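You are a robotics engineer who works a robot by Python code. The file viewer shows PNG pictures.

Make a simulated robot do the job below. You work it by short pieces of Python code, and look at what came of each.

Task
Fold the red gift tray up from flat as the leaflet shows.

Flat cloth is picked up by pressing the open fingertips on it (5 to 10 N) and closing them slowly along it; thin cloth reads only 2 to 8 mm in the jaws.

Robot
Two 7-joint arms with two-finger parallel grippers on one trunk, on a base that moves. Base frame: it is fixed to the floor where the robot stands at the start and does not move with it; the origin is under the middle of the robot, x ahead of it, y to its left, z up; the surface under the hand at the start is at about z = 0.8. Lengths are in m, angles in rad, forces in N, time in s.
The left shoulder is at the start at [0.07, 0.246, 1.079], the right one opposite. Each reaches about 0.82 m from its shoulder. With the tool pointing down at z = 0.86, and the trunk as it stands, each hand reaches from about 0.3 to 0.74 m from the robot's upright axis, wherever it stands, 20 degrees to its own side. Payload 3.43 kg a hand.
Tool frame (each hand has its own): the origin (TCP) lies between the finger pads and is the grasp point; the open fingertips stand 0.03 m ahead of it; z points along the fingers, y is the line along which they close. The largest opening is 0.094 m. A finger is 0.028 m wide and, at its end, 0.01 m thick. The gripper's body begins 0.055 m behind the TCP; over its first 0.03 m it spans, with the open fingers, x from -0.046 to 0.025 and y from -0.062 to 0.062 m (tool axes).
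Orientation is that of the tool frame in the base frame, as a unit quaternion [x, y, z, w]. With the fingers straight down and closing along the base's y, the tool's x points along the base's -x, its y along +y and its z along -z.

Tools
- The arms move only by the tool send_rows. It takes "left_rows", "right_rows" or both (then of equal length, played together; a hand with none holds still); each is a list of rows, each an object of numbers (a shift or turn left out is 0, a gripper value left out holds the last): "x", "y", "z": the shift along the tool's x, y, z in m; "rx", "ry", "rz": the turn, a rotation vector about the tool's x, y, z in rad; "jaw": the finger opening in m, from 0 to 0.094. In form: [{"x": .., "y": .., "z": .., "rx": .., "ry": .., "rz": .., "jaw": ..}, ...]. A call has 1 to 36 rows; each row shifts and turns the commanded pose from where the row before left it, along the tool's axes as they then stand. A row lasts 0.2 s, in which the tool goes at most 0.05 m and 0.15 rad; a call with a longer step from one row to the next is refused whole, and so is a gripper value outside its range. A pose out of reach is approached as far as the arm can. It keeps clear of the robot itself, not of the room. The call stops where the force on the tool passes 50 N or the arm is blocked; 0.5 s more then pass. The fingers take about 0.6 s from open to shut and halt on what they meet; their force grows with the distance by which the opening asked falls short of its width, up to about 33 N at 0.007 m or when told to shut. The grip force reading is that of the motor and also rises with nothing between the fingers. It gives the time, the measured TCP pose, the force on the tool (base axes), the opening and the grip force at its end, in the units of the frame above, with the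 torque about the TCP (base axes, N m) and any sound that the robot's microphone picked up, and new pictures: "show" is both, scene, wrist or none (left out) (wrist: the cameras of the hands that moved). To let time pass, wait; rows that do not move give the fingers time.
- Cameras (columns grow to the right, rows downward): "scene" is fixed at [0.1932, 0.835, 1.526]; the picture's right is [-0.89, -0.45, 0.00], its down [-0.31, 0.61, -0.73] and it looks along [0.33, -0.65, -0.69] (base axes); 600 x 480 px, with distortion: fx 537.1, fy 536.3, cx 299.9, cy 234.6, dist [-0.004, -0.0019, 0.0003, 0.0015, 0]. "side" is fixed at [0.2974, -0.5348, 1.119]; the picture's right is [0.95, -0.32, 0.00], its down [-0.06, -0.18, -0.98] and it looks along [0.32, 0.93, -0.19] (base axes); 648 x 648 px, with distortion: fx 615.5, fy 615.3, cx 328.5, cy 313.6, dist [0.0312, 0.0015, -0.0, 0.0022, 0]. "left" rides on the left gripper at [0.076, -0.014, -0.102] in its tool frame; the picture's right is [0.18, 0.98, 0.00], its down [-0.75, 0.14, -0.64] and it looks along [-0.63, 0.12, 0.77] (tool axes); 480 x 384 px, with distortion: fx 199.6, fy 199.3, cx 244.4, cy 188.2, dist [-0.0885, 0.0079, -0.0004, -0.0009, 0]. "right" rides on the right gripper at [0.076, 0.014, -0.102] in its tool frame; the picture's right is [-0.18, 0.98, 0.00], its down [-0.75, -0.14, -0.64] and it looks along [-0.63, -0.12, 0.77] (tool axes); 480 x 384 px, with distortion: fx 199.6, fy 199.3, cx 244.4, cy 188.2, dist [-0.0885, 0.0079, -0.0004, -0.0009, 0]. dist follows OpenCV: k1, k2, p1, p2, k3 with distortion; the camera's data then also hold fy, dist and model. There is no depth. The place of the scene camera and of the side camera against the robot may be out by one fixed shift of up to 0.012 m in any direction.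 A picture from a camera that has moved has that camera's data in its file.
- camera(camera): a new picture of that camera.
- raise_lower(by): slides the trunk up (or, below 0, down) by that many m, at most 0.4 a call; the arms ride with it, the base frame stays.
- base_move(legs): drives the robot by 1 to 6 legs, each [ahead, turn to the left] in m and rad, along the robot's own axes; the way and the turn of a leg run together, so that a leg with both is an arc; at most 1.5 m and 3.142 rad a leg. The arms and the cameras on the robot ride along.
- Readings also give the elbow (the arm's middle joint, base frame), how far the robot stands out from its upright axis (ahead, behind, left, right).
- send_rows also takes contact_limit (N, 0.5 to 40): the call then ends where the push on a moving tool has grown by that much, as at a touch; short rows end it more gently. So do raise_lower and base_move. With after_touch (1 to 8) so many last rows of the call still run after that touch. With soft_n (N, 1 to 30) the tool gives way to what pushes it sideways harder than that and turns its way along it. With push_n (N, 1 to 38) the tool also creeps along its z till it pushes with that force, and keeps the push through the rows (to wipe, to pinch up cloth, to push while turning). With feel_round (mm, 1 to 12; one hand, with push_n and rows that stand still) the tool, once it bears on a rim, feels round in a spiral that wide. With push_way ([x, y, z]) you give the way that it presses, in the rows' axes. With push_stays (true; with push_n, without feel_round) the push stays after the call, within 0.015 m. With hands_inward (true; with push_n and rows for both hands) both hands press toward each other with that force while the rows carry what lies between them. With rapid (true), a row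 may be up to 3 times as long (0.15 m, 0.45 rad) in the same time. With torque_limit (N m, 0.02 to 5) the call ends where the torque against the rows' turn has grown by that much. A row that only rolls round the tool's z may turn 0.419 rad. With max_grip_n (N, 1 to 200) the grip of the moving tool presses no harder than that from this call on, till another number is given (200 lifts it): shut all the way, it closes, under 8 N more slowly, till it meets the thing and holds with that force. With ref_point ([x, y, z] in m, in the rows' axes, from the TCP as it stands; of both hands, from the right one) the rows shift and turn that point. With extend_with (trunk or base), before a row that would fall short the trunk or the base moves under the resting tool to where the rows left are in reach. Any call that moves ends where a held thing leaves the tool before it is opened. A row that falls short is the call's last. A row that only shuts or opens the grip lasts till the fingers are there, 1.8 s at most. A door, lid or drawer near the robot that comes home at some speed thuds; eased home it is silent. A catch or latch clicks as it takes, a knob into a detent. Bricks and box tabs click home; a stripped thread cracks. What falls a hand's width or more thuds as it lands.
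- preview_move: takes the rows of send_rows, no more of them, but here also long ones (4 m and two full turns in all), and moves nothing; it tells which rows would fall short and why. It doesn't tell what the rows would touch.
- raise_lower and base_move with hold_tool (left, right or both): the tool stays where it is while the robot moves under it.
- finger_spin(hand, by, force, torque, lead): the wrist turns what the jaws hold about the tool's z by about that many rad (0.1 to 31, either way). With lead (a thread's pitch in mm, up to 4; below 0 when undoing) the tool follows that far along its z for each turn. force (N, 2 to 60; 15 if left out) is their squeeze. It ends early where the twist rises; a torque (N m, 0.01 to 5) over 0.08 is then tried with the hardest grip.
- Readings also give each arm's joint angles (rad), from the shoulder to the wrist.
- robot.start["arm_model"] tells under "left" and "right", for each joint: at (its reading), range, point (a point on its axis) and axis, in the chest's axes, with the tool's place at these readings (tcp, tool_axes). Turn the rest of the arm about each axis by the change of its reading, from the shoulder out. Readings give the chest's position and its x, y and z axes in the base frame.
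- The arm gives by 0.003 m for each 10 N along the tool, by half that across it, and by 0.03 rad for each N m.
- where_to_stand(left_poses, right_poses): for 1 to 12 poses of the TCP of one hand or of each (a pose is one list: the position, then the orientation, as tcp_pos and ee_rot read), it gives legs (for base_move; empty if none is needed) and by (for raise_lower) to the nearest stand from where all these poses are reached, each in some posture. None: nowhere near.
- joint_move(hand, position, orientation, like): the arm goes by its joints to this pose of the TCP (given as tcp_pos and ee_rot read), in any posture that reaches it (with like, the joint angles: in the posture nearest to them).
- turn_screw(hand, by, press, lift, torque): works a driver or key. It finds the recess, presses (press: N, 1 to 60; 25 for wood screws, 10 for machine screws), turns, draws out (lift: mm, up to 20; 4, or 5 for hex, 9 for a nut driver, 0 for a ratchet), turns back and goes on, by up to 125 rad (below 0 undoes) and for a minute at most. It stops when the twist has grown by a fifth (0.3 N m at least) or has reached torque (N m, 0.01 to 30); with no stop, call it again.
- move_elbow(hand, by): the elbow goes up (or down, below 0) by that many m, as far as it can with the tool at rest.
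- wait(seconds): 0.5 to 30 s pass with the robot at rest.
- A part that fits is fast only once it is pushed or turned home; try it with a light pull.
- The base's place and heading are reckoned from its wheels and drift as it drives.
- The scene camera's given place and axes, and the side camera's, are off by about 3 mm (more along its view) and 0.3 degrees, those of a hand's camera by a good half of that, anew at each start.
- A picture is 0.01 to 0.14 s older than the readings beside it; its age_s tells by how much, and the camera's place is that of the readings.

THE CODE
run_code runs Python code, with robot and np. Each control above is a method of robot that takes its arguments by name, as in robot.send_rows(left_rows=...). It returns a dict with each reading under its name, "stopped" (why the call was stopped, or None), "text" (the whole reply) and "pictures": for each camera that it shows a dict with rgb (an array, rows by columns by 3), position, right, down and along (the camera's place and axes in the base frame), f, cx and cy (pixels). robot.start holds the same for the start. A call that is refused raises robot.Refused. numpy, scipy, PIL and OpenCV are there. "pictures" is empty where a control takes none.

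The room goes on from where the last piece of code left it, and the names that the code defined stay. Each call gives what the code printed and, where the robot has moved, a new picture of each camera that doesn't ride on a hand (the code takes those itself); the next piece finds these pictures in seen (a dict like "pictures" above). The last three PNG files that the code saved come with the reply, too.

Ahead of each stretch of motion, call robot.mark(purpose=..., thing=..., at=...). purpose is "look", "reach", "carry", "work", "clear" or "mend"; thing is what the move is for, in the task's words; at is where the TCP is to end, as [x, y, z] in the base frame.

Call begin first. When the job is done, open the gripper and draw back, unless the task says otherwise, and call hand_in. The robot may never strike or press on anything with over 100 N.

Request:
begin()

```text
The code runs in /workdir/runs/start0.
t: 0.0
left_tcp_pos: [0.3566, 0.3978, 1.0394]
left_ee_rot: [0.001, 1.0, 0.0, 0.0]
left_ft_force: [-0.1, -0.1, 0.0]
left_moment: [0.01, 0.02, 0.02]
left_grip_width: 0.0941
left_grasp_force: 0.1
left_joint angles: [2.96, -0.337, -0.689, 2.128, 0.789, -1.325, -0.49]
left_elbow: [0.1422, 0.1691, 1.3472]
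right_tcp_pos: [0.489, 0.0019, 1.1412]
right_ee_rot: [0.0, 1.0, 0.001, 0.0]
right_ft_force: [0.3, 0.0, 0.2]
right_moment: [0.01, 0.04, 0.0]
right_grip_width: 0.0938
right_grasp_force: 0.0
right_joint angles: [2.337, 0.14, 1.237, 1.201, 1.639, 2.077, -2.869]
right_elbow: [0.2851, -0.2567, 1.2742]
trunk travel left (down, up): [-0.659, 0.181]
robot x, y, heading: [-0.0015, 0.0011, -0.004]
stands out: [0.545, 0.272, 0.461, 0.334]
chest position: [-0.0003, -0.0001, 1.0781]
chest axes: [[1.0, 0.0, -0.0001], [0.0, 1.0, -0.0001], [0.0001, 0.0001, 1.0]]
at 0 s; pictures: scene, side
```

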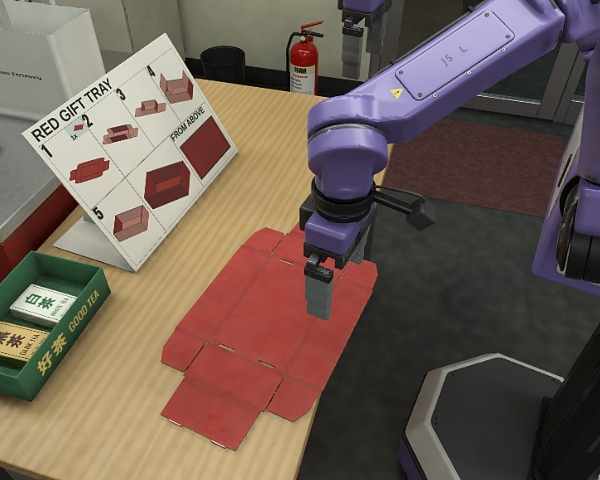

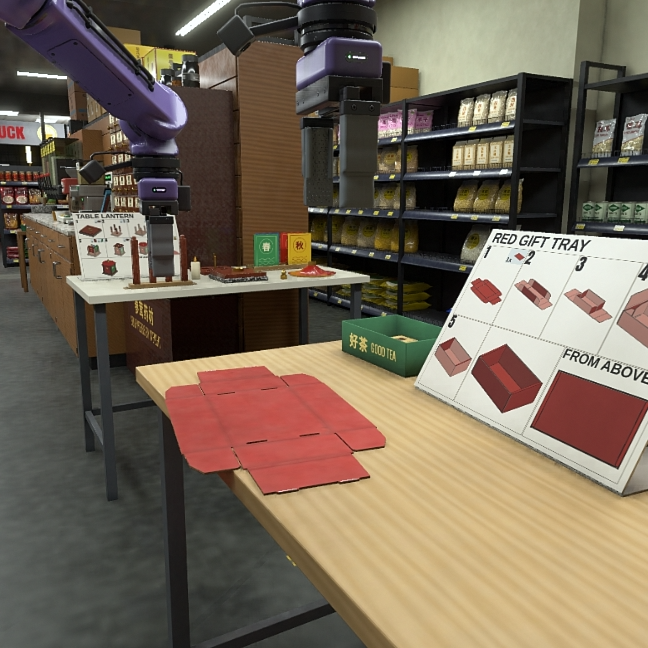

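```python
import cv2, numpy as np
from PIL import Image
print(robot.start.keys())
P={}
for c in ['scene','side','left','right']:
    r=robot.camera(camera=c)
    P[c]=r['pictures'][c]
    print(c,{k:(v if k!='rgb' else v.shape) for k,v in P[c].items()})
def crop(p,x0,y0,x1,y1,s,name):
    im=p['rgb'] if isinstance(p,dict) else p
    im=cv2.resize(np.ascontiguousarray(im[y0:y1,x0:x1]),None,fx=s,fy=s,interpolation=cv2.INTER_CUBIC)
    Image.fromarray(im).save(name)
crop(P['scene'],10,20,250,280,4,'a.png')
Image.fromarray(np.hstack([cv2.resize(P[c]['rgb'],None,fx=2,fy=2,interpolation=cv2.INTER_CUBIC) for c in ['left','right']])).save('c.png')
crop(P['side'],400,210,648,510,4,'b.png')
print(robot.start['arm_model'])
```

```text
dict_keys(['stopped', 'text', 't', 'left_tcp_pos', 'left_ee_rot', 'left_ft_force', 'left_moment', 'left_grip_width', 'left_grasp_force', 'left_joint angles', 'left_elbow', 'right_tcp_pos', 'right_ee_rot', 'right_ft_force', 'right_moment', 'right_grip_width', 'right_grasp_force', 'right_joint angles', 'right_elbow', 'trunk travel left (down, up)', 'robot x, y, heading', 'stands out', 'chest position', 'chest axes', 'pictures', 'arm_model'])
scene {'position': array([0.1932, 0.835 , 1.526 ]), 'right': array([-0.8917, -0.4526,  0.    ]), 'down': array([-0.3111,  0.613 , -0.7262]), 'along': array([ 0.3287, -0.6476, -0.6875]), 'f': 537.1, 'cx': 299.9, 'cy': 234.6, 'fy': 536.3, 'dist': array([-0.004 , -0.0019,  0.0003,  0.0015,  0.    ]), 'model': 'radial', 'age_s': 0.059, 'rgb': (480, 600, 3)}
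side {'position': array([ 0.2974, -0.5348,  1.119 ]), 'right': array([ 0.9463, -0.3232,  0.    ]), 'down': array([-0.0607, -0.1778, -0.9822]), 'along': array([ 0.3174,  0.9295, -0.1879]), 'f': 615.5, 'cx': 328.5, 'cy': 313.6, 'fy': 615.3, 'dist': array([ 0.0312,  0.0015, -0.    ,  0.0022,  0.    ]), 'model': 'radial', 'age_s': 0.123, 'rgb': (648, 648, 3)}
left {'position': array([0.2801, 0.3843, 1.142 ]), 'right': array([-1.840e-01,  9.829e-01,  2.000e-04]), 'down': array([0.7541, 0.1411, 0.6415]), 'along': array([ 0.6304,  0.1182, -0.7672]), 'f': 199.6, 'cx': 244.4, 'cy': 188.2, 'fy': 199.3, 'dist': array([-0.0885,  0.0079, -0.0004, -0.0009,  0.    ]), 'model': 'radial', 'age_s': 0.045, 'rgb': (384, 480, 3)}
right {'position': array([0.4116, 0.0163, 1.2432]), 'right': array([0.1829, 0.9832, 0.0015]), 'down': array([ 0.7531, -0.1411,  0.6427]), 'along': array([ 0.6321, -0.1164, -0.7661]), 'f': 199.6, 'cx': 244.4, 'cy': 188.2, 'fy': 199.3, 'dist': array([-0.0885,  0.0079, -0.0004, -0.0009,  0.    ]), 'model': 'radial', 'age_s': 0.041, 'rgb': (384, 480, 3)}
{'left': {'at': [2.96008, -0.33632, -0.68958, 2.12738, 0.78889, -1.32383, -0.49079], 'range': [[-1.15192, 2.96706], [-0.40143, 2.56563], [-2.56563, 2.56563], [0.03491, 2.51327], [-2.86234, 2.86234], [-2.86234, 2.86234], [-3.00197, 3.00197]], 'point': [[0.0699, 0.177, 0.0001], [0.0699, 0.2462, 0.0001], [0.0847, 0.2175, 0.0807], [0.1428, 0.1685, 0.2709], [0.2223, 0.2428, 0.249], [0.3557, 0.3984, 0.1505], [0.3558, 0.3984, 0.0955]], 'axis': [[0.0, -1.0, -0.0001], [-0.9836, 0.0, 0.1804], [-0.1703, 0.33, -0.9285], [-0.5799, 0.7282, 0.3652], [-0.5865, -0.6843, 0.4332], [0.4079, -0.7638, 0.5002], [-0.0002, -0.0001, 1.0]], 'slides': [False, False, False, False, False, False, False], 'tcp': [0.3558, 0.3985, -0.0395], 'tool_axes':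 [[-1.0, 0.0001, -0.0002], [0.0001, 1.0, 0.0001], [0.0002, 0.0001, -1.0]]}, 'right': {'at': [2.33665, 0.1391, 1.23779, 1.20079, 1.63799, 2.07659, -2.87002], 'range': [[-1.15192, 2.96706], [-0.40143, 2.56563], [-2.56563, 2.56563], [0.03491, 2.51327], [-2.86234, 2.86234], [-2.86234, 2.86234], [-3.00197, 3.00197]], 'point': [[0.0699, -0.1772, 0.0001], [0.0699, -0.2464, 0.0001], [0.1319, -0.2584, 0.0597], [0.286, -0.2588, 0.1945], [0.362, -0.1846, 0.2272], [0.4888, 0.0025, 0.253], [0.4888, 0.0025, 0.198]], 'axis': [[0.0, -1.0, -0.0001], [0.6932, 0.0001, -0.7207], [0.7138, -0.1387, 0.6865], [-0.6225, 0.3237, 0.7126], [0.5574, 0.8225, 0.1133], [-0.2321, 0.8343, -0.5001], [0.0001, 0.0001, -1.0]], 'slides': [False, False, False, False, False, False, False], 'tcp': [0.4888, 0.0025, 0.063], 'tool_axes': [[-1.0, 0.0002, -0.0001], [0.0002, 1.0, 0.0001], [0.0001, 0.0001, -1.0]]}}
at 0 s; pictures: a.png, c.png, b.png
```

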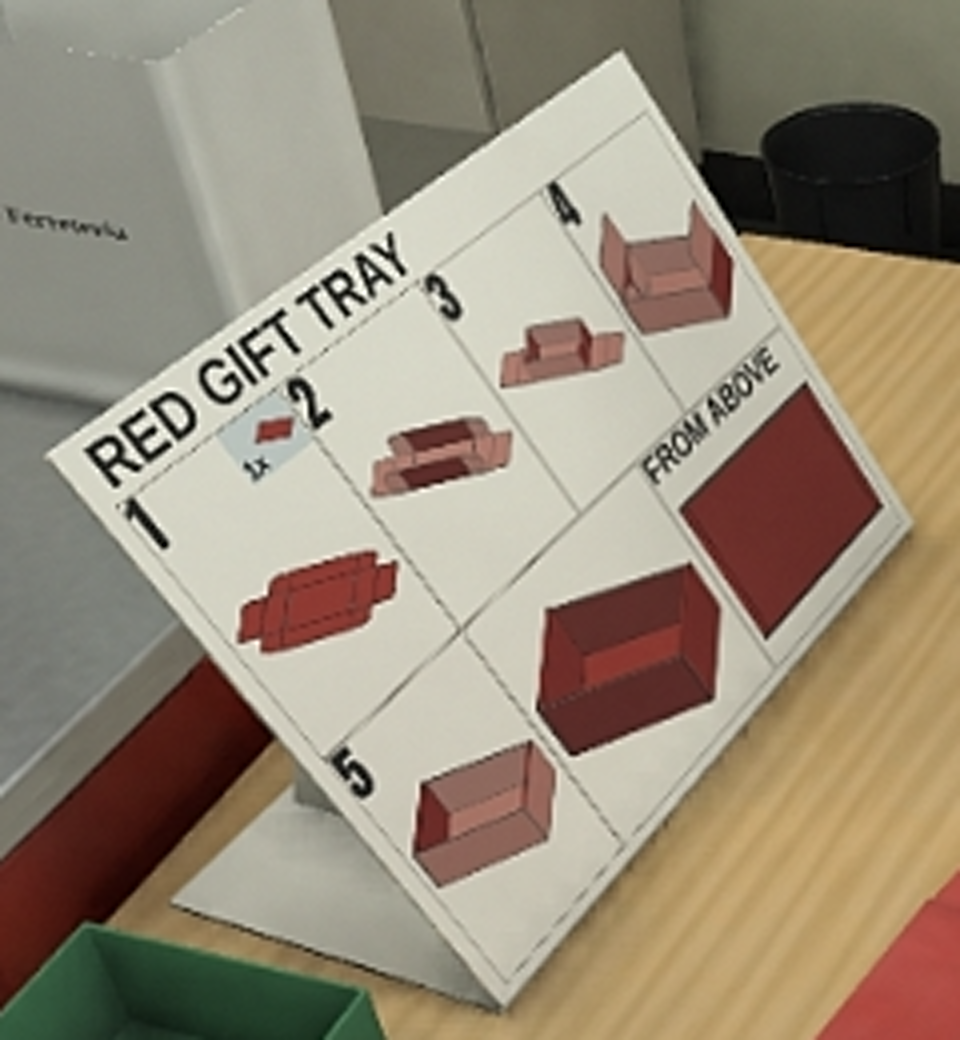

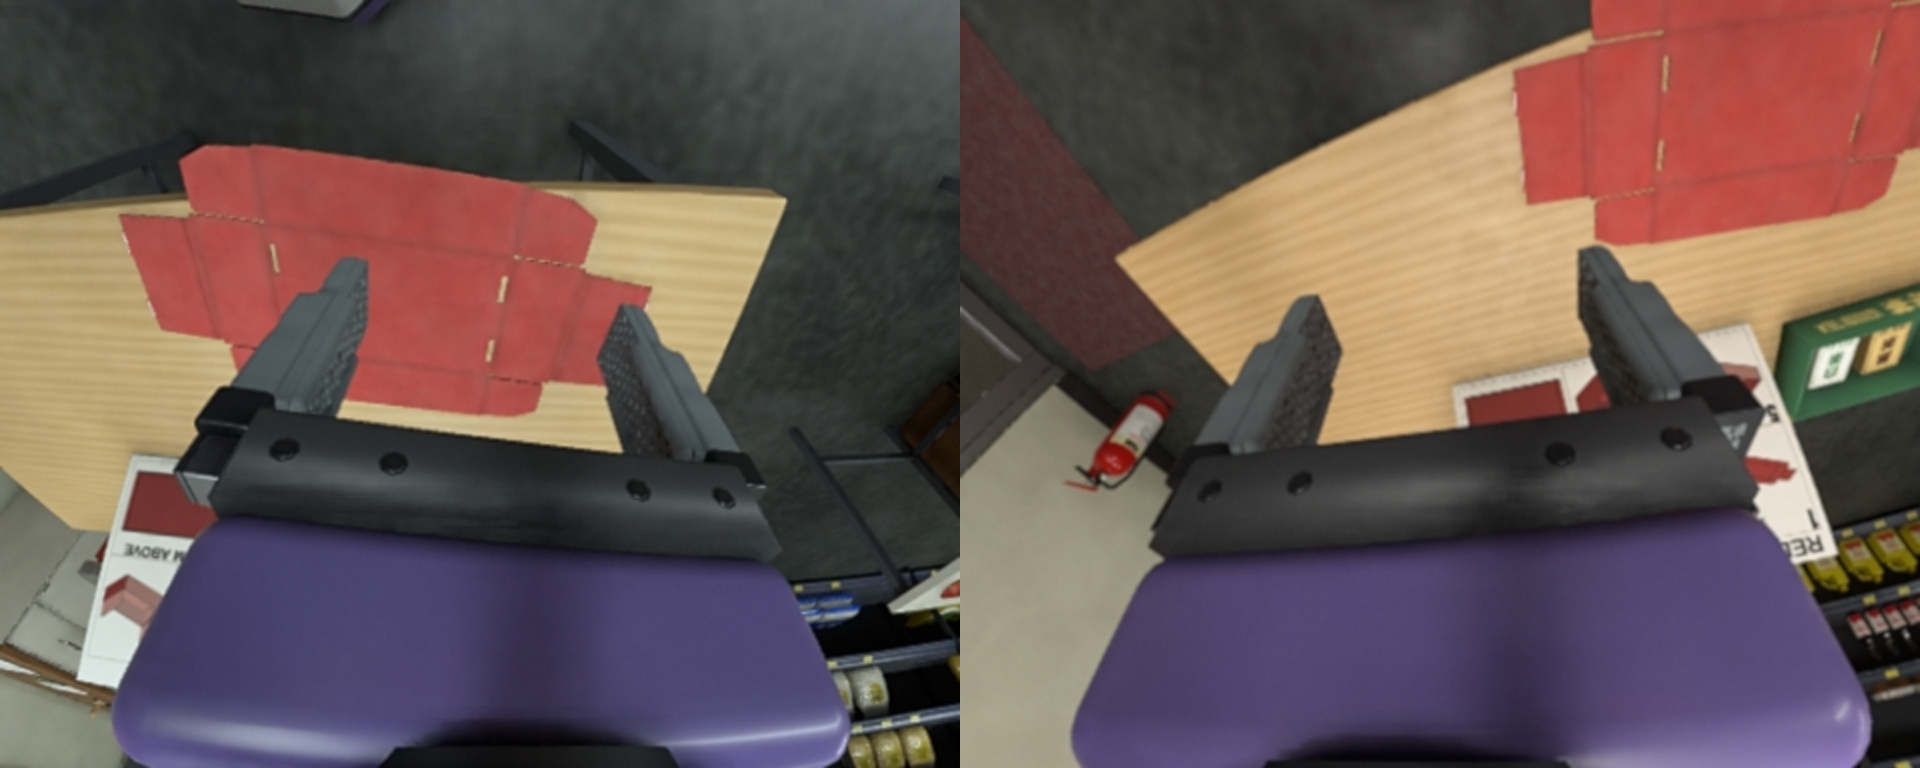

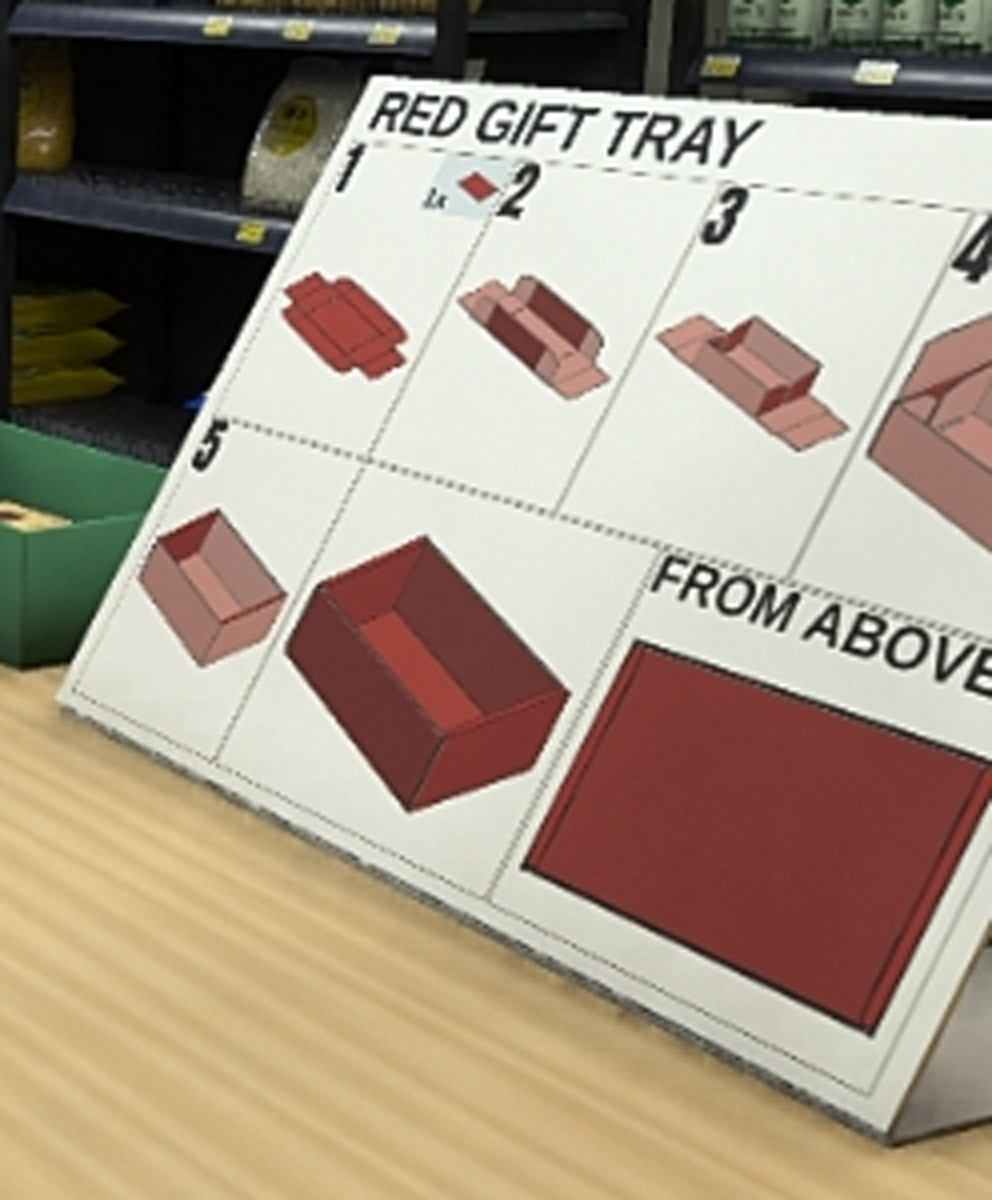

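```python
crop(P['scene'],140,205,400,465,4,'a.png')
crop(P['side'],125,340,405,520,4,'b.png')
crop(P['left'],40,55,350,225,4,'c.png')
```

```text
at 0 s; pictures: a.png, b.png, c.png
```

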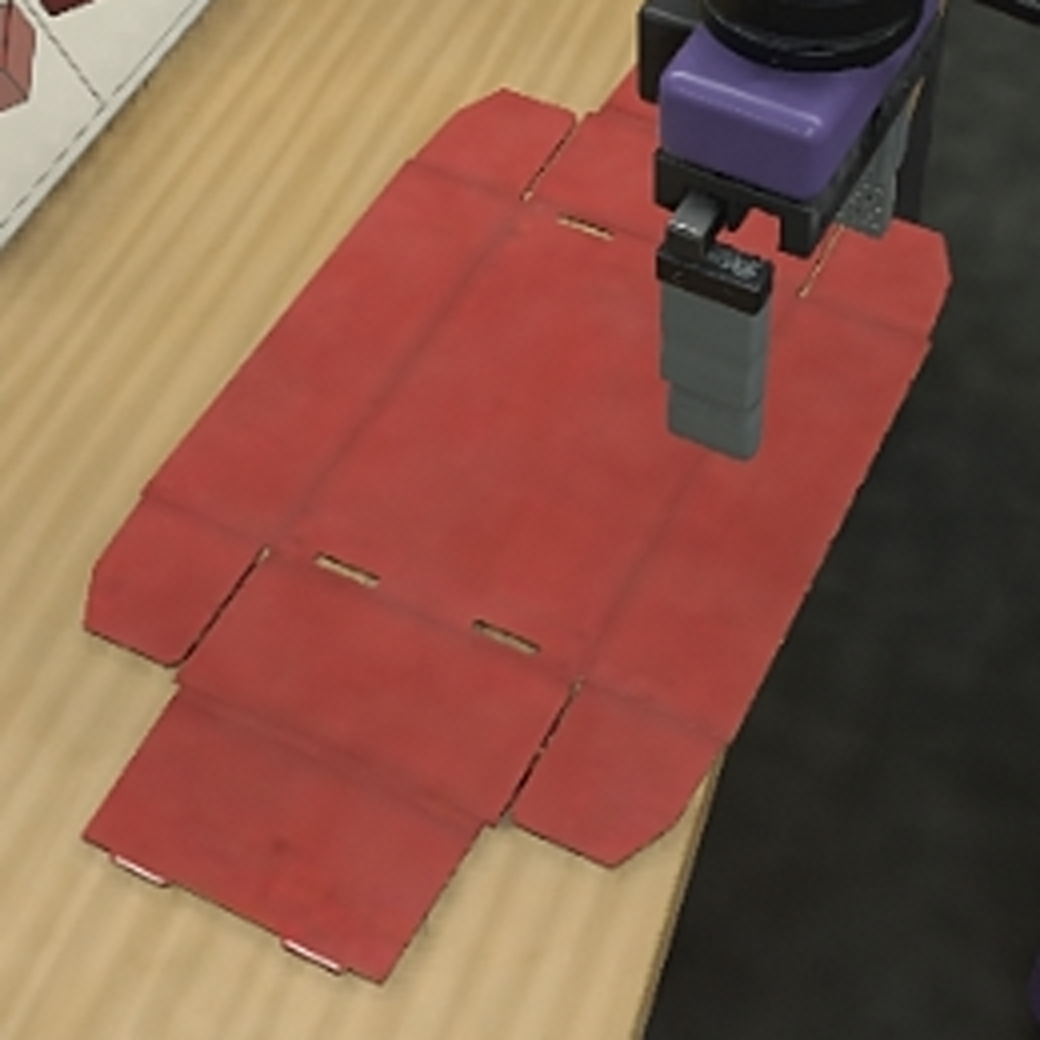

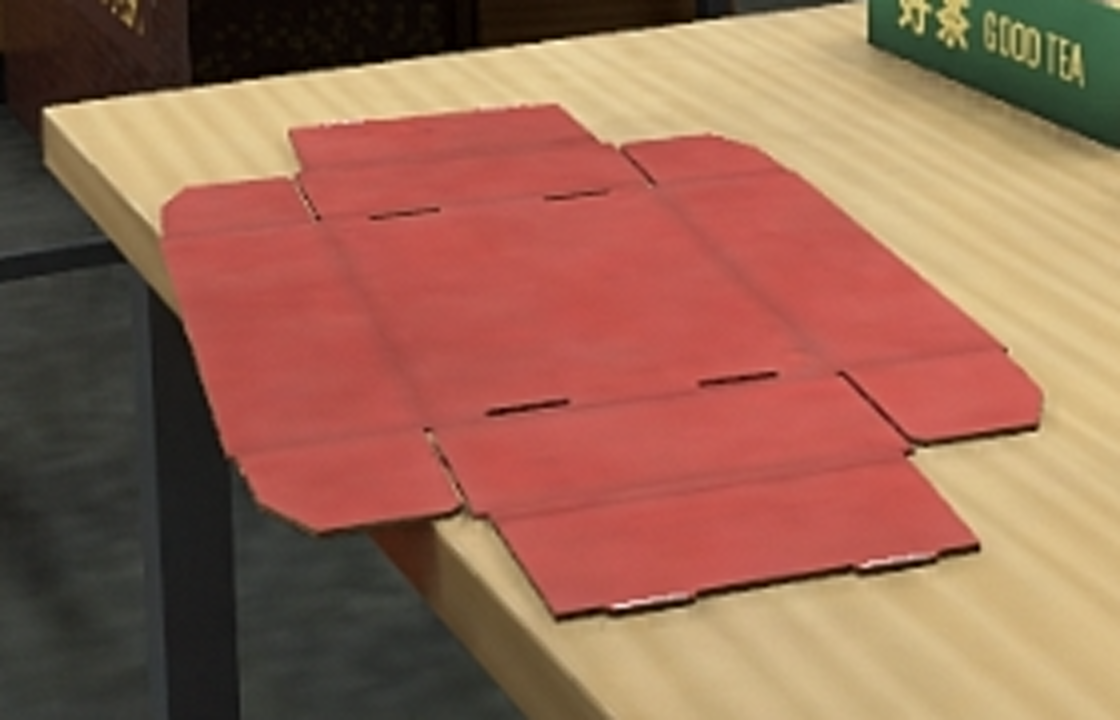

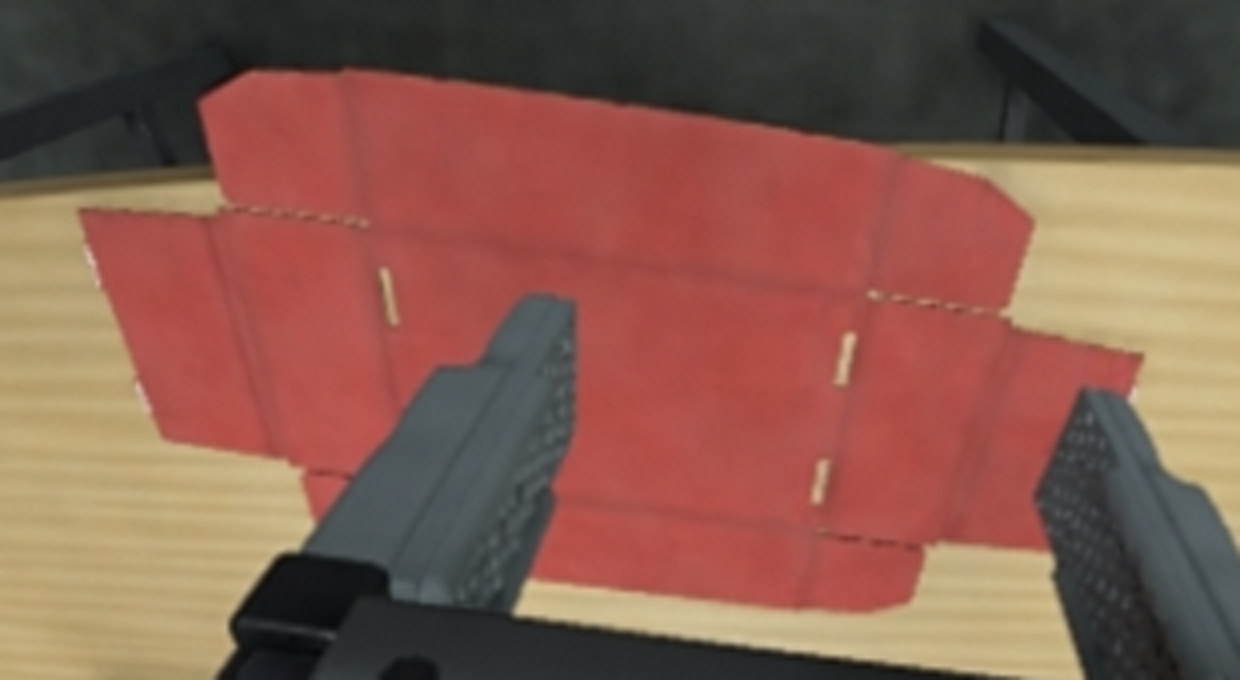

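```python
def Kof(p): return np.array([[p['f'],0,p['cx']],[0,p.get('fy',p['f']),p['cy']],[0,0,1.]])
def Rof(p): return np.array([p['right'],p['down'],p['along']])
def ray(p,u,v):
    q=cv2.undistortPointsIter(np.array([[[u,v]]],float),Kof(p),np.array(p['dist'],float),None,None,(3,100,1e-9))[0,0]
    d=Rof(p).T@np.array([q[0],q[1],1.]); return np.array(p['position'],float),d/np.linalg.norm(d)
def proj(p,X):
    X=np.atleast_2d(np.array(X,float)); Xc=(X-p['position'])@Rof(p).T
    return cv2.projectPoints(Xc,np.zeros(3),np.zeros(3),Kof(p),np.array(p['dist'],float))[0][:,0]
def onz(p,u,v,z):
    o,d=ray(p,u,v); return o+d*(z-o[2])/d[2]
def tri(obs):
    A=np.zeros((3,3));b=np.zeros(3);rs=[ray(*o) for o in obs]
    for o,d in rs:
        M=np.eye(3)-np.outer(d,d);A+=M;b+=M@o
    X=np.linalg.solve(A,b)
    return X,[round(float(np.linalg.norm(np.cross(X-o,d))),4) for o,d in rs]
def uc(u,v,x0,y0,s): return (x0+(u+.5)/s-.5,y0+(v+.5)/s-.5)
S=lambda u,v:(P['scene'],*uc(u,v,140,205,4))
D=lambda u,v:(P['side'],*uc(u,v,125,340,4))
L=lambda u,v:(P['left'],*uc(u,v,40,55,4))
np.set_printoptions(precision=4,suppress=True,linewidth=160)
pts={'LN corner':[S(578,684),D(320,219),L(872,294)],
'LF corner':[S(266,551),D(653,185),L(818,532)],
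'RN corner':[S(803,293),D(428,430),L(366,223)],
'RF corner':[S(527,197),D(840,373)],
'L inner N':[S(383,981),D(290,130),L(1143,354)],
'L inner F':[S(84,836),D(556,104)],
'R inner N':[D(556,615),L(79,209)],
'R inner F':[D(979,545),L(163,438)],
'slotLN':[S(506,637),D(404,213),L(846,359)],
'slotLF':[S(347,570),D(577,195),L(821,481)],
}
for k,o in pts.items():
    print(k,*tri(o),[onz(*q,0.802)[:2] for q in o])
def top(p,z,x0=0.25,x1=0.70,y0=-0.05,y1=0.65,res=0.0005):
    xs=np.arange(x1,x0,-res);ys=np.arange(y1,y0,-res)
    X,Y=np.meshgrid(xs,ys,indexing='ij')
    uv=proj(p,np.c_[X.ravel(),Y.ravel(),np.full(X.size,z)]).reshape(*X.shape,2).astype(np.float32)
    return cv2.remap(p['rgb'],uv[...,0],uv[...,1],cv2.INTER_CUBIC)
Image.fromarray(top(P['scene'],0.802)).save('a.png')
Image.fromarray(top(P['left'],0.802)).save('b.png')
Image.fromarray(top(P['right'],0.802)).save('c.png')
```

```text
LN corner [0.4185 0.4391 0.7991] [0.0041, 0.0028, 0.0045] [array([0.4183, 0.4451]), array([0.4165, 0.4373]), array([0.4175, 0.4342])]
LF corner [0.5603 0.4416 0.7986] [0.0047, 0.0031, 0.0054] [array([0.5598, 0.4483]), array([0.5564, 0.4374]), array([0.558 , 0.4358])]
RN corner [0.4228 0.2149 0.7996] [0.0037, 0.0017, 0.0037] [array([0.4226, 0.2215]), array([0.4203, 0.2103]), array([0.4229, 0.212 ])]
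RF corner [0.5649 0.2218 0.7984] [0.0003, 0.0003] [array([0.5634, 0.2247]), array([0.5615, 0.213 ])]
L inner N [0.4232 0.5742 0.7985] [0.0033, 0.0032, 0.0043] [array([0.4233, 0.5786]), array([0.421 , 0.5715]), array([0.4214, 0.5674])]
L inner F [0.5483 0.5816 0.8005] [0.0009, 0.0009] [array([0.5485, 0.582 ]), array([0.546, 0.575])]
R inner N [0.433  0.0776 0.8011] [0.0014, 0.0014] [array([0.4311, 0.0748]), array([0.4342, 0.0779])]
R inner F [0.5576 0.0796 0.8012] [0.0008, 0.0008] [array([0.5559, 0.0771]), array([0.558 , 0.0798])]
slotLN [0.4524 0.4341 0.7999] [0.0042, 0.0029, 0.0045] [array([0.4533, 0.4394]), array([0.4501, 0.4339]), array([0.4513, 0.4293])]
slotLF [0.5253 0.4358 0.7996] [0.0041, 0.0027, 0.0045] [array([0.5256, 0.4412]), array([0.5227, 0.4343]), array([0.5233, 0.4309])]
at 0 s; pictures: a.png, b.png, c.png
```

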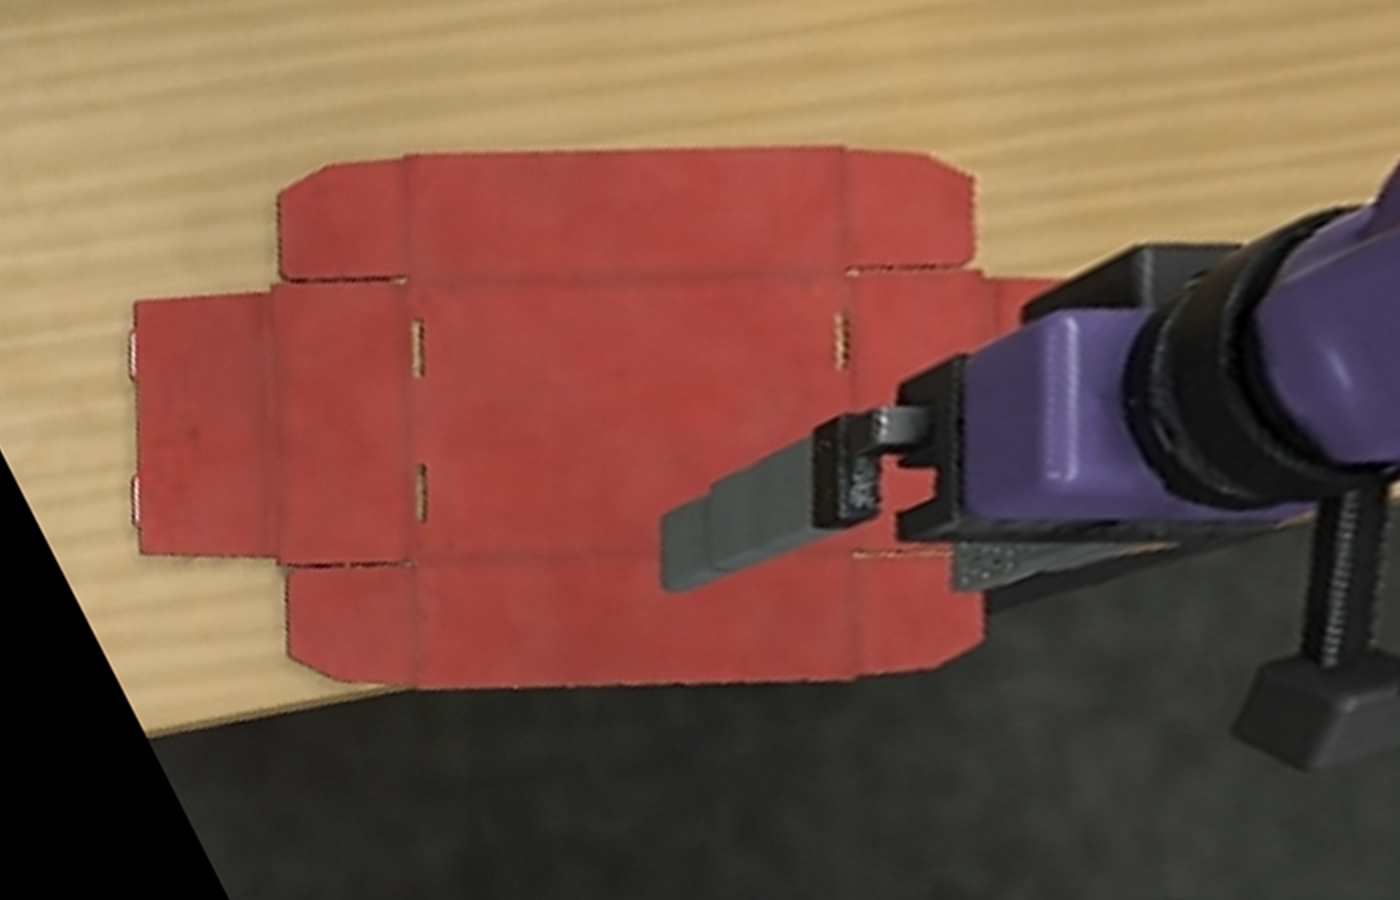

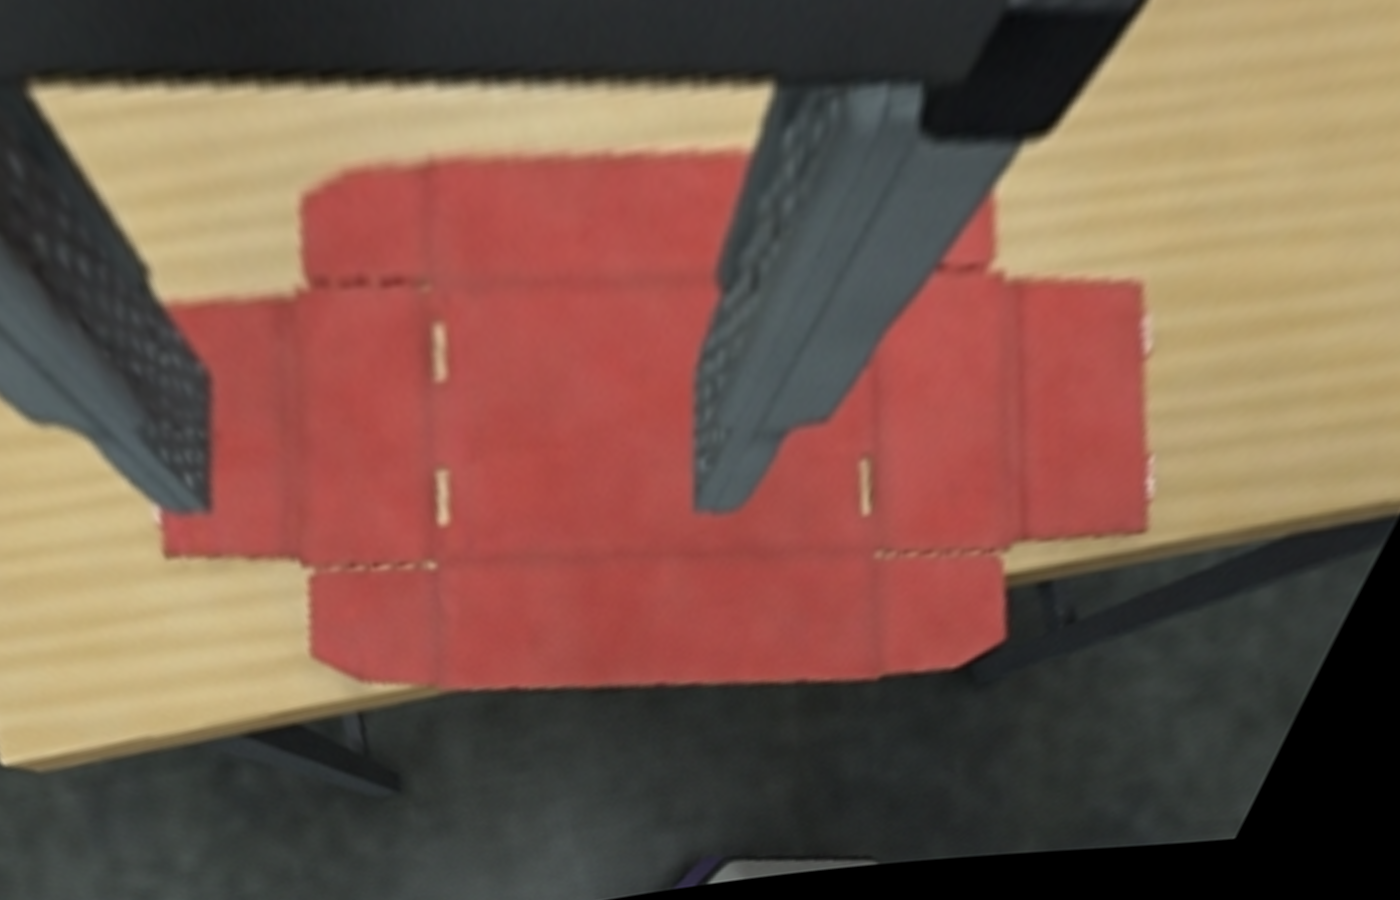

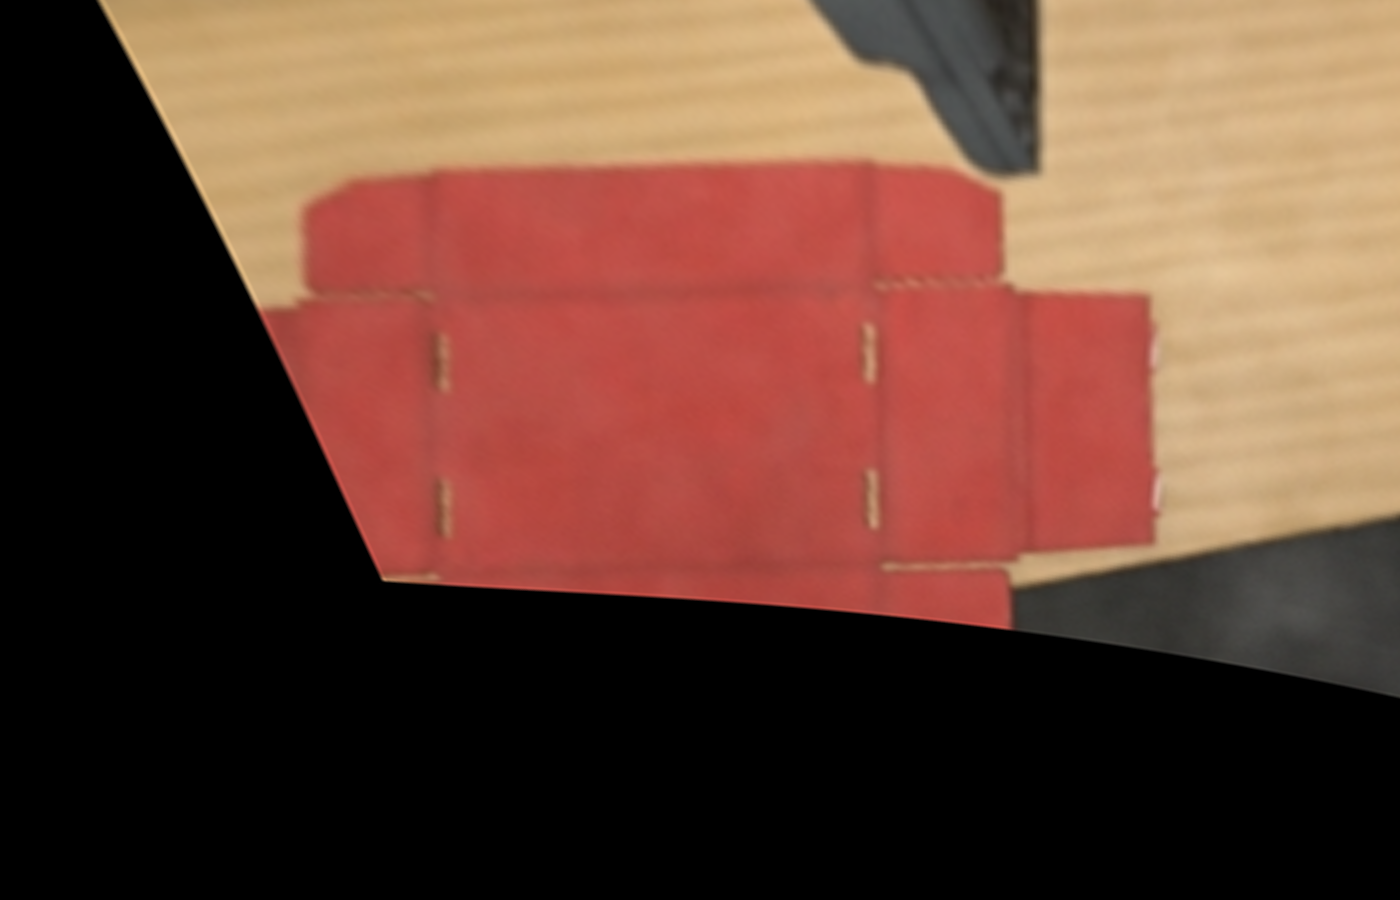

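```python
def grid(im,x0,x1,y0,y1,res,step=0.1):
    im=im.copy()
    for x in np.arange(np.ceil(x0/step)*step,x1,step):
        r=int(round((x1-x)/res)); cv2.line(im,(0,r),(im.shape[1],r),(0,255,255),1); cv2.putText(im,'%.2f'%x,(2,r-2),0,0.45,(0,0,255),1)
    for y in np.arange(np.ceil(y0/step)*step,y1,step):
        c=int(round((y1-y)/res)); cv2.line(im,(c,0),(c,im.shape[0]),(0,255,255),1); cv2.putText(im,'%.2f'%y,(c+2,12),0,0.45,(0,0,255),1)
    return im
b=(0.2,1.05,-0.55,0.8,0.001)
Image.fromarray(grid(top(P['scene'],0.8,*b),*b)).save('a.png')
crop(P['side'],270,40,410,220,6,'b.png')
crop(P['side'],110,140,220,300,6,'c.png')
print(tri([(P['scene'],*uc(50,457,10,20,4)),(P['side'],*uc(372,76,400,210,4))]))
print(tri([(P['scene'],*uc(503,1008,10,20,4)),(P['side'],*uc(57,700,400,210,4))]))
print(tri([(P['scene'],*uc(912,527,10,20,4)),(P['side'],*uc(890,1135,400,210,4))]))
print(robot.start['text'])
```

```text
(array([0.911 , 0.3892, 1.0621]), [0.0008, 0.0008])
(array([0.7633, 0.3771, 0.8015]), [0.0003, 0.0003])
(array([ 0.8036, -0.041 ,  0.7976]), [0.0011, 0.0011])
t: 0.0
left_tcp_pos: [0.3566, 0.3978, 1.0394]
left_ee_rot: [0.001, 1.0, 0.0, 0.0]
left_ft_force: [-0.1, -0.1, 0.0]
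left_moment: [0.01, 0.02, 0.02]
left_grip_width: 0.0941
left_grasp_force: 0.1
left_joint angles: [2.96, -0.337, -0.689, 2.128, 0.789, -1.325, -0.49]
left_elbow: [0.1422, 0.1691, 1.3472]
right_tcp_pos: [0.489, 0.0019, 1.1412]
right_ee_rot: [0.0, 1.0, 0.001, 0.0]
right_ft_force: [0.3, 0.0, 0.2]
right_moment: [0.01, 0.04, 0.0]
right_grip_width: 0.0938
right_grasp_force: 0.0
right_joint angles: [2.337, 0.14, 1.237, 1.201, 1.639, 2.077, -2.869]
right_elbow: [0.2851, -0.2567, 1.2742]
trunk travel left (down, up): [-0.659, 0.181]
robot x, y, heading: [-0.0015, 0.0011, -0.004]
stands out: [0.545, 0.272, 0.461, 0.334]
chest position: [-0.0003, -0.0001, 1.0781]
chest axes: [[1.0, 0.0, -0.0001], [0.0, 1.0, -0.0001], [0.0001, 0.0001, 1.0]]
at 0 s; pictures: a.png, b.png, c.png
```

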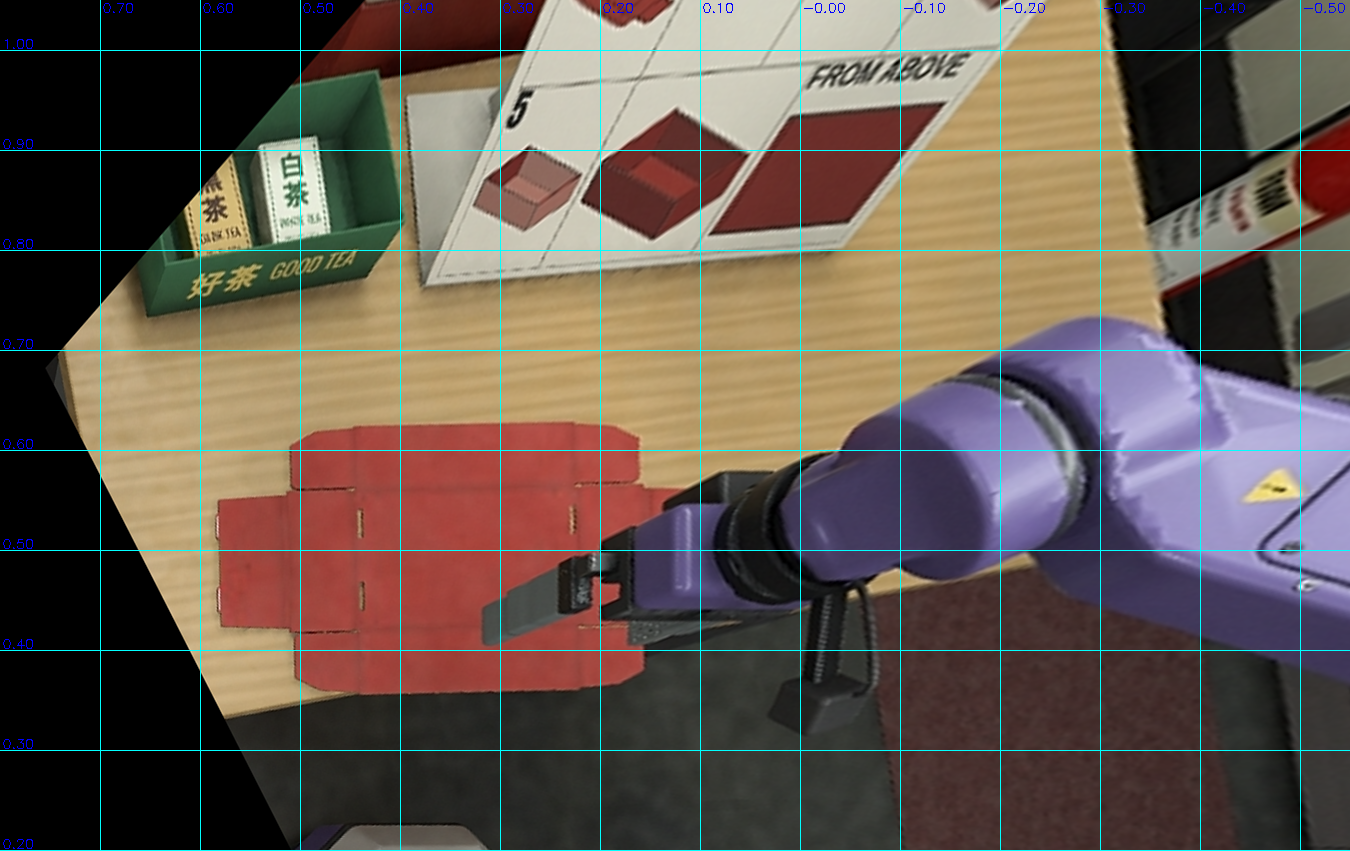

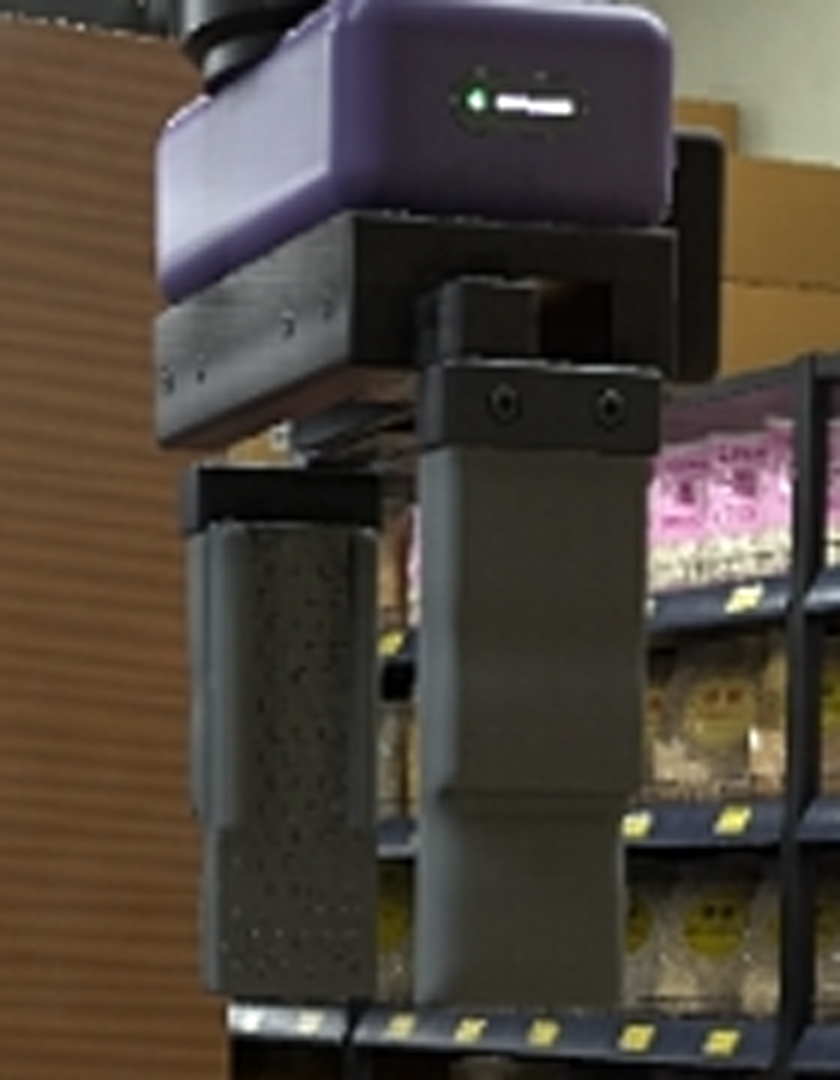

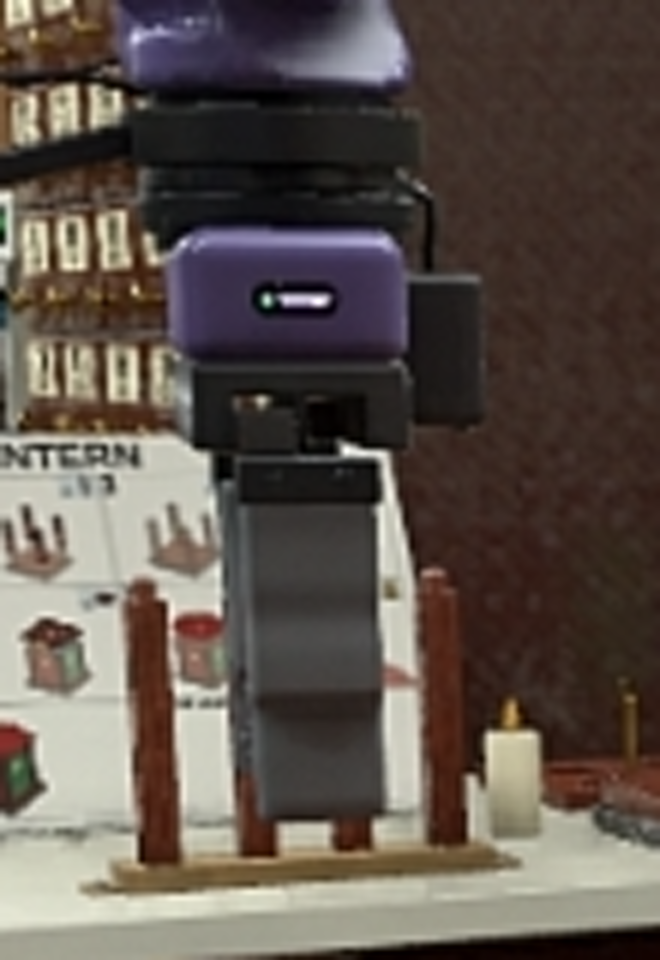

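```python
from scipy.spatial.transform import Rotation as Ro, Slerp
from scipy.interpolate import PchipInterpolator
ST=dict(robot.start)
def upd(r,show=True):
    for k,v in r.items():
        if k!='pictures': ST[k]=v
    for c,p in r.get('pictures',{}).items(): P[c]=p
    if show:
        print('t',r.get('t'),'stopped:',r.get('stopped'))
        for h in ['left','right']:
            p,R=pose(h); print(' ',h,'tip',p+R[:,2]*0.03,'z',R[:,2],'F',r[h+'_ft_force'],'M',r[h+'_moment'],'jaw',r[h+'_grip_width'],r[h+'_grasp_force'],'q',r[h+'_joint angles'])
        keys=('t:','left_','right_','trunk travel','robot x','stands out','chest axes')
        print('\n'.join(l for l in r['text'].split('\n') if not l.startswith(keys)))
    return r
def pose(h): return np.array(ST[h+'_tcp_pos'],float),Ro.from_quat(ST[h+'_ee_rot']).as_matrix()
def tip(h):
    p,R=pose(h); return p+0.03*R[:,2]
R0=np.array([[-1,0,0],[0,1,0],[0,0,-1.]])
def rot(ax,deg): return Ro.from_rotvec(np.array(ax,float)/np.linalg.norm(ax)*np.radians(deg)).as_matrix()
X_,Y_,Z_=np.eye(3)
def rows_from(start,seq):
    # seq: list of (tip position, R, jaw or None)
    p,R=start; out=[]
    for t,R2,j in seq:
        p2=np.array(t)-0.03*R2[:,2]
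        d=R.T@(p2-p); w=Ro.from_matrix(R.T@R2).as_rotvec()
        row=dict(x=d[0],y=d[1],z=d[2],rx=w[0],ry=w[1],rz=w[2])
        if j is not None: row['jaw']=float(np.clip(j,0,0.094))
        out.append({k:float(v) for k,v in row.items()}); p,R=p2,R2
    return out
def path(way,n=None,v=0.035,w=0.11,ease=True):
    # smooth path through waypoints (tip,R,jaw); the first is the start
    T=np.array([a[0] for a in way],float); Rs=Ro.from_matrix(np.array([a[1] for a in way])); J=np.array([a[2] for a in way],float)
    c=[max(np.linalg.norm(T[i+1]-T[i])/v,(Rs[i].inv()*Rs[i+1]).magnitude()/w,1e-3) for i in range(len(T)-1)]
    s=np.r_[0,np.cumsum(c)]
    if n is None: n=int(np.ceil(s[-1]))+(2 if ease else 0)
    if ease:
        k=np.arange(n)+0.5; sp=np.minimum(1,np.minimum(k,n-k)/2.0); f=np.cumsum(sp)/sp.sum()
    else: f=np.arange(1,n+1)/n
    ss=np.clip(f*s[-1],0,s[-1])
    Ti=PchipInterpolator(s,T)(ss); Ri=Slerp(s,Rs)(ss).as_matrix(); Ji=np.interp(ss,s,J)
    return [(Ti[i],Ri[i],Ji[i]) for i in range(n)]
def here(h): return (tip(h),pose(h)[1],float(ST[h+'_grip_width']))
def prev(L=None,R=None):
    kw={}
    if L: kw['left_rows']=rows_from(pose('left'),L)
    if R: kw['right_rows']=rows_from(pose('right'),R)
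    r=robot.preview_move(**kw); print(r['text']); return r
RRs=rot(Y_,-42)@R0
print(RRs[:,2])
Lw=[here('left'),((0.49,0.378,0.87),R0,0.05),((0.51,0.376,0.812),R0,0.05)]
Rw=[here('right'),((0.39,0.03,0.93),rot(Y_,-30)@R0,0.0),((0.335,0.055,0.815),RRs,0.0)]
Lp=path(Lw,n=12);Rp=path(Rw,n=12)
prev(Lp,Rp)
Lp2=Lp+[((0.51,0.376,0.80),R0,0.05),((0.525,0.185,0.80),R0,0.05)]+[((0.525,0.185,0.80),R0,0.05)]*4
Rp2=Rp+[Rp[-1]]*2+[((0.375,0.055,0.77),RRs,0),((0.395,0.055,0.82),RRs,0),((0.426,0.055,0.835),RRs,0),((0.456,0.055,0.825),RRs,0)]
prev(Lp2,Rp2)
```

```text
[ 0.6691  0.     -0.7431]
every row is in reach
every row is in reach
at 0 s; pictures: scene, side
```

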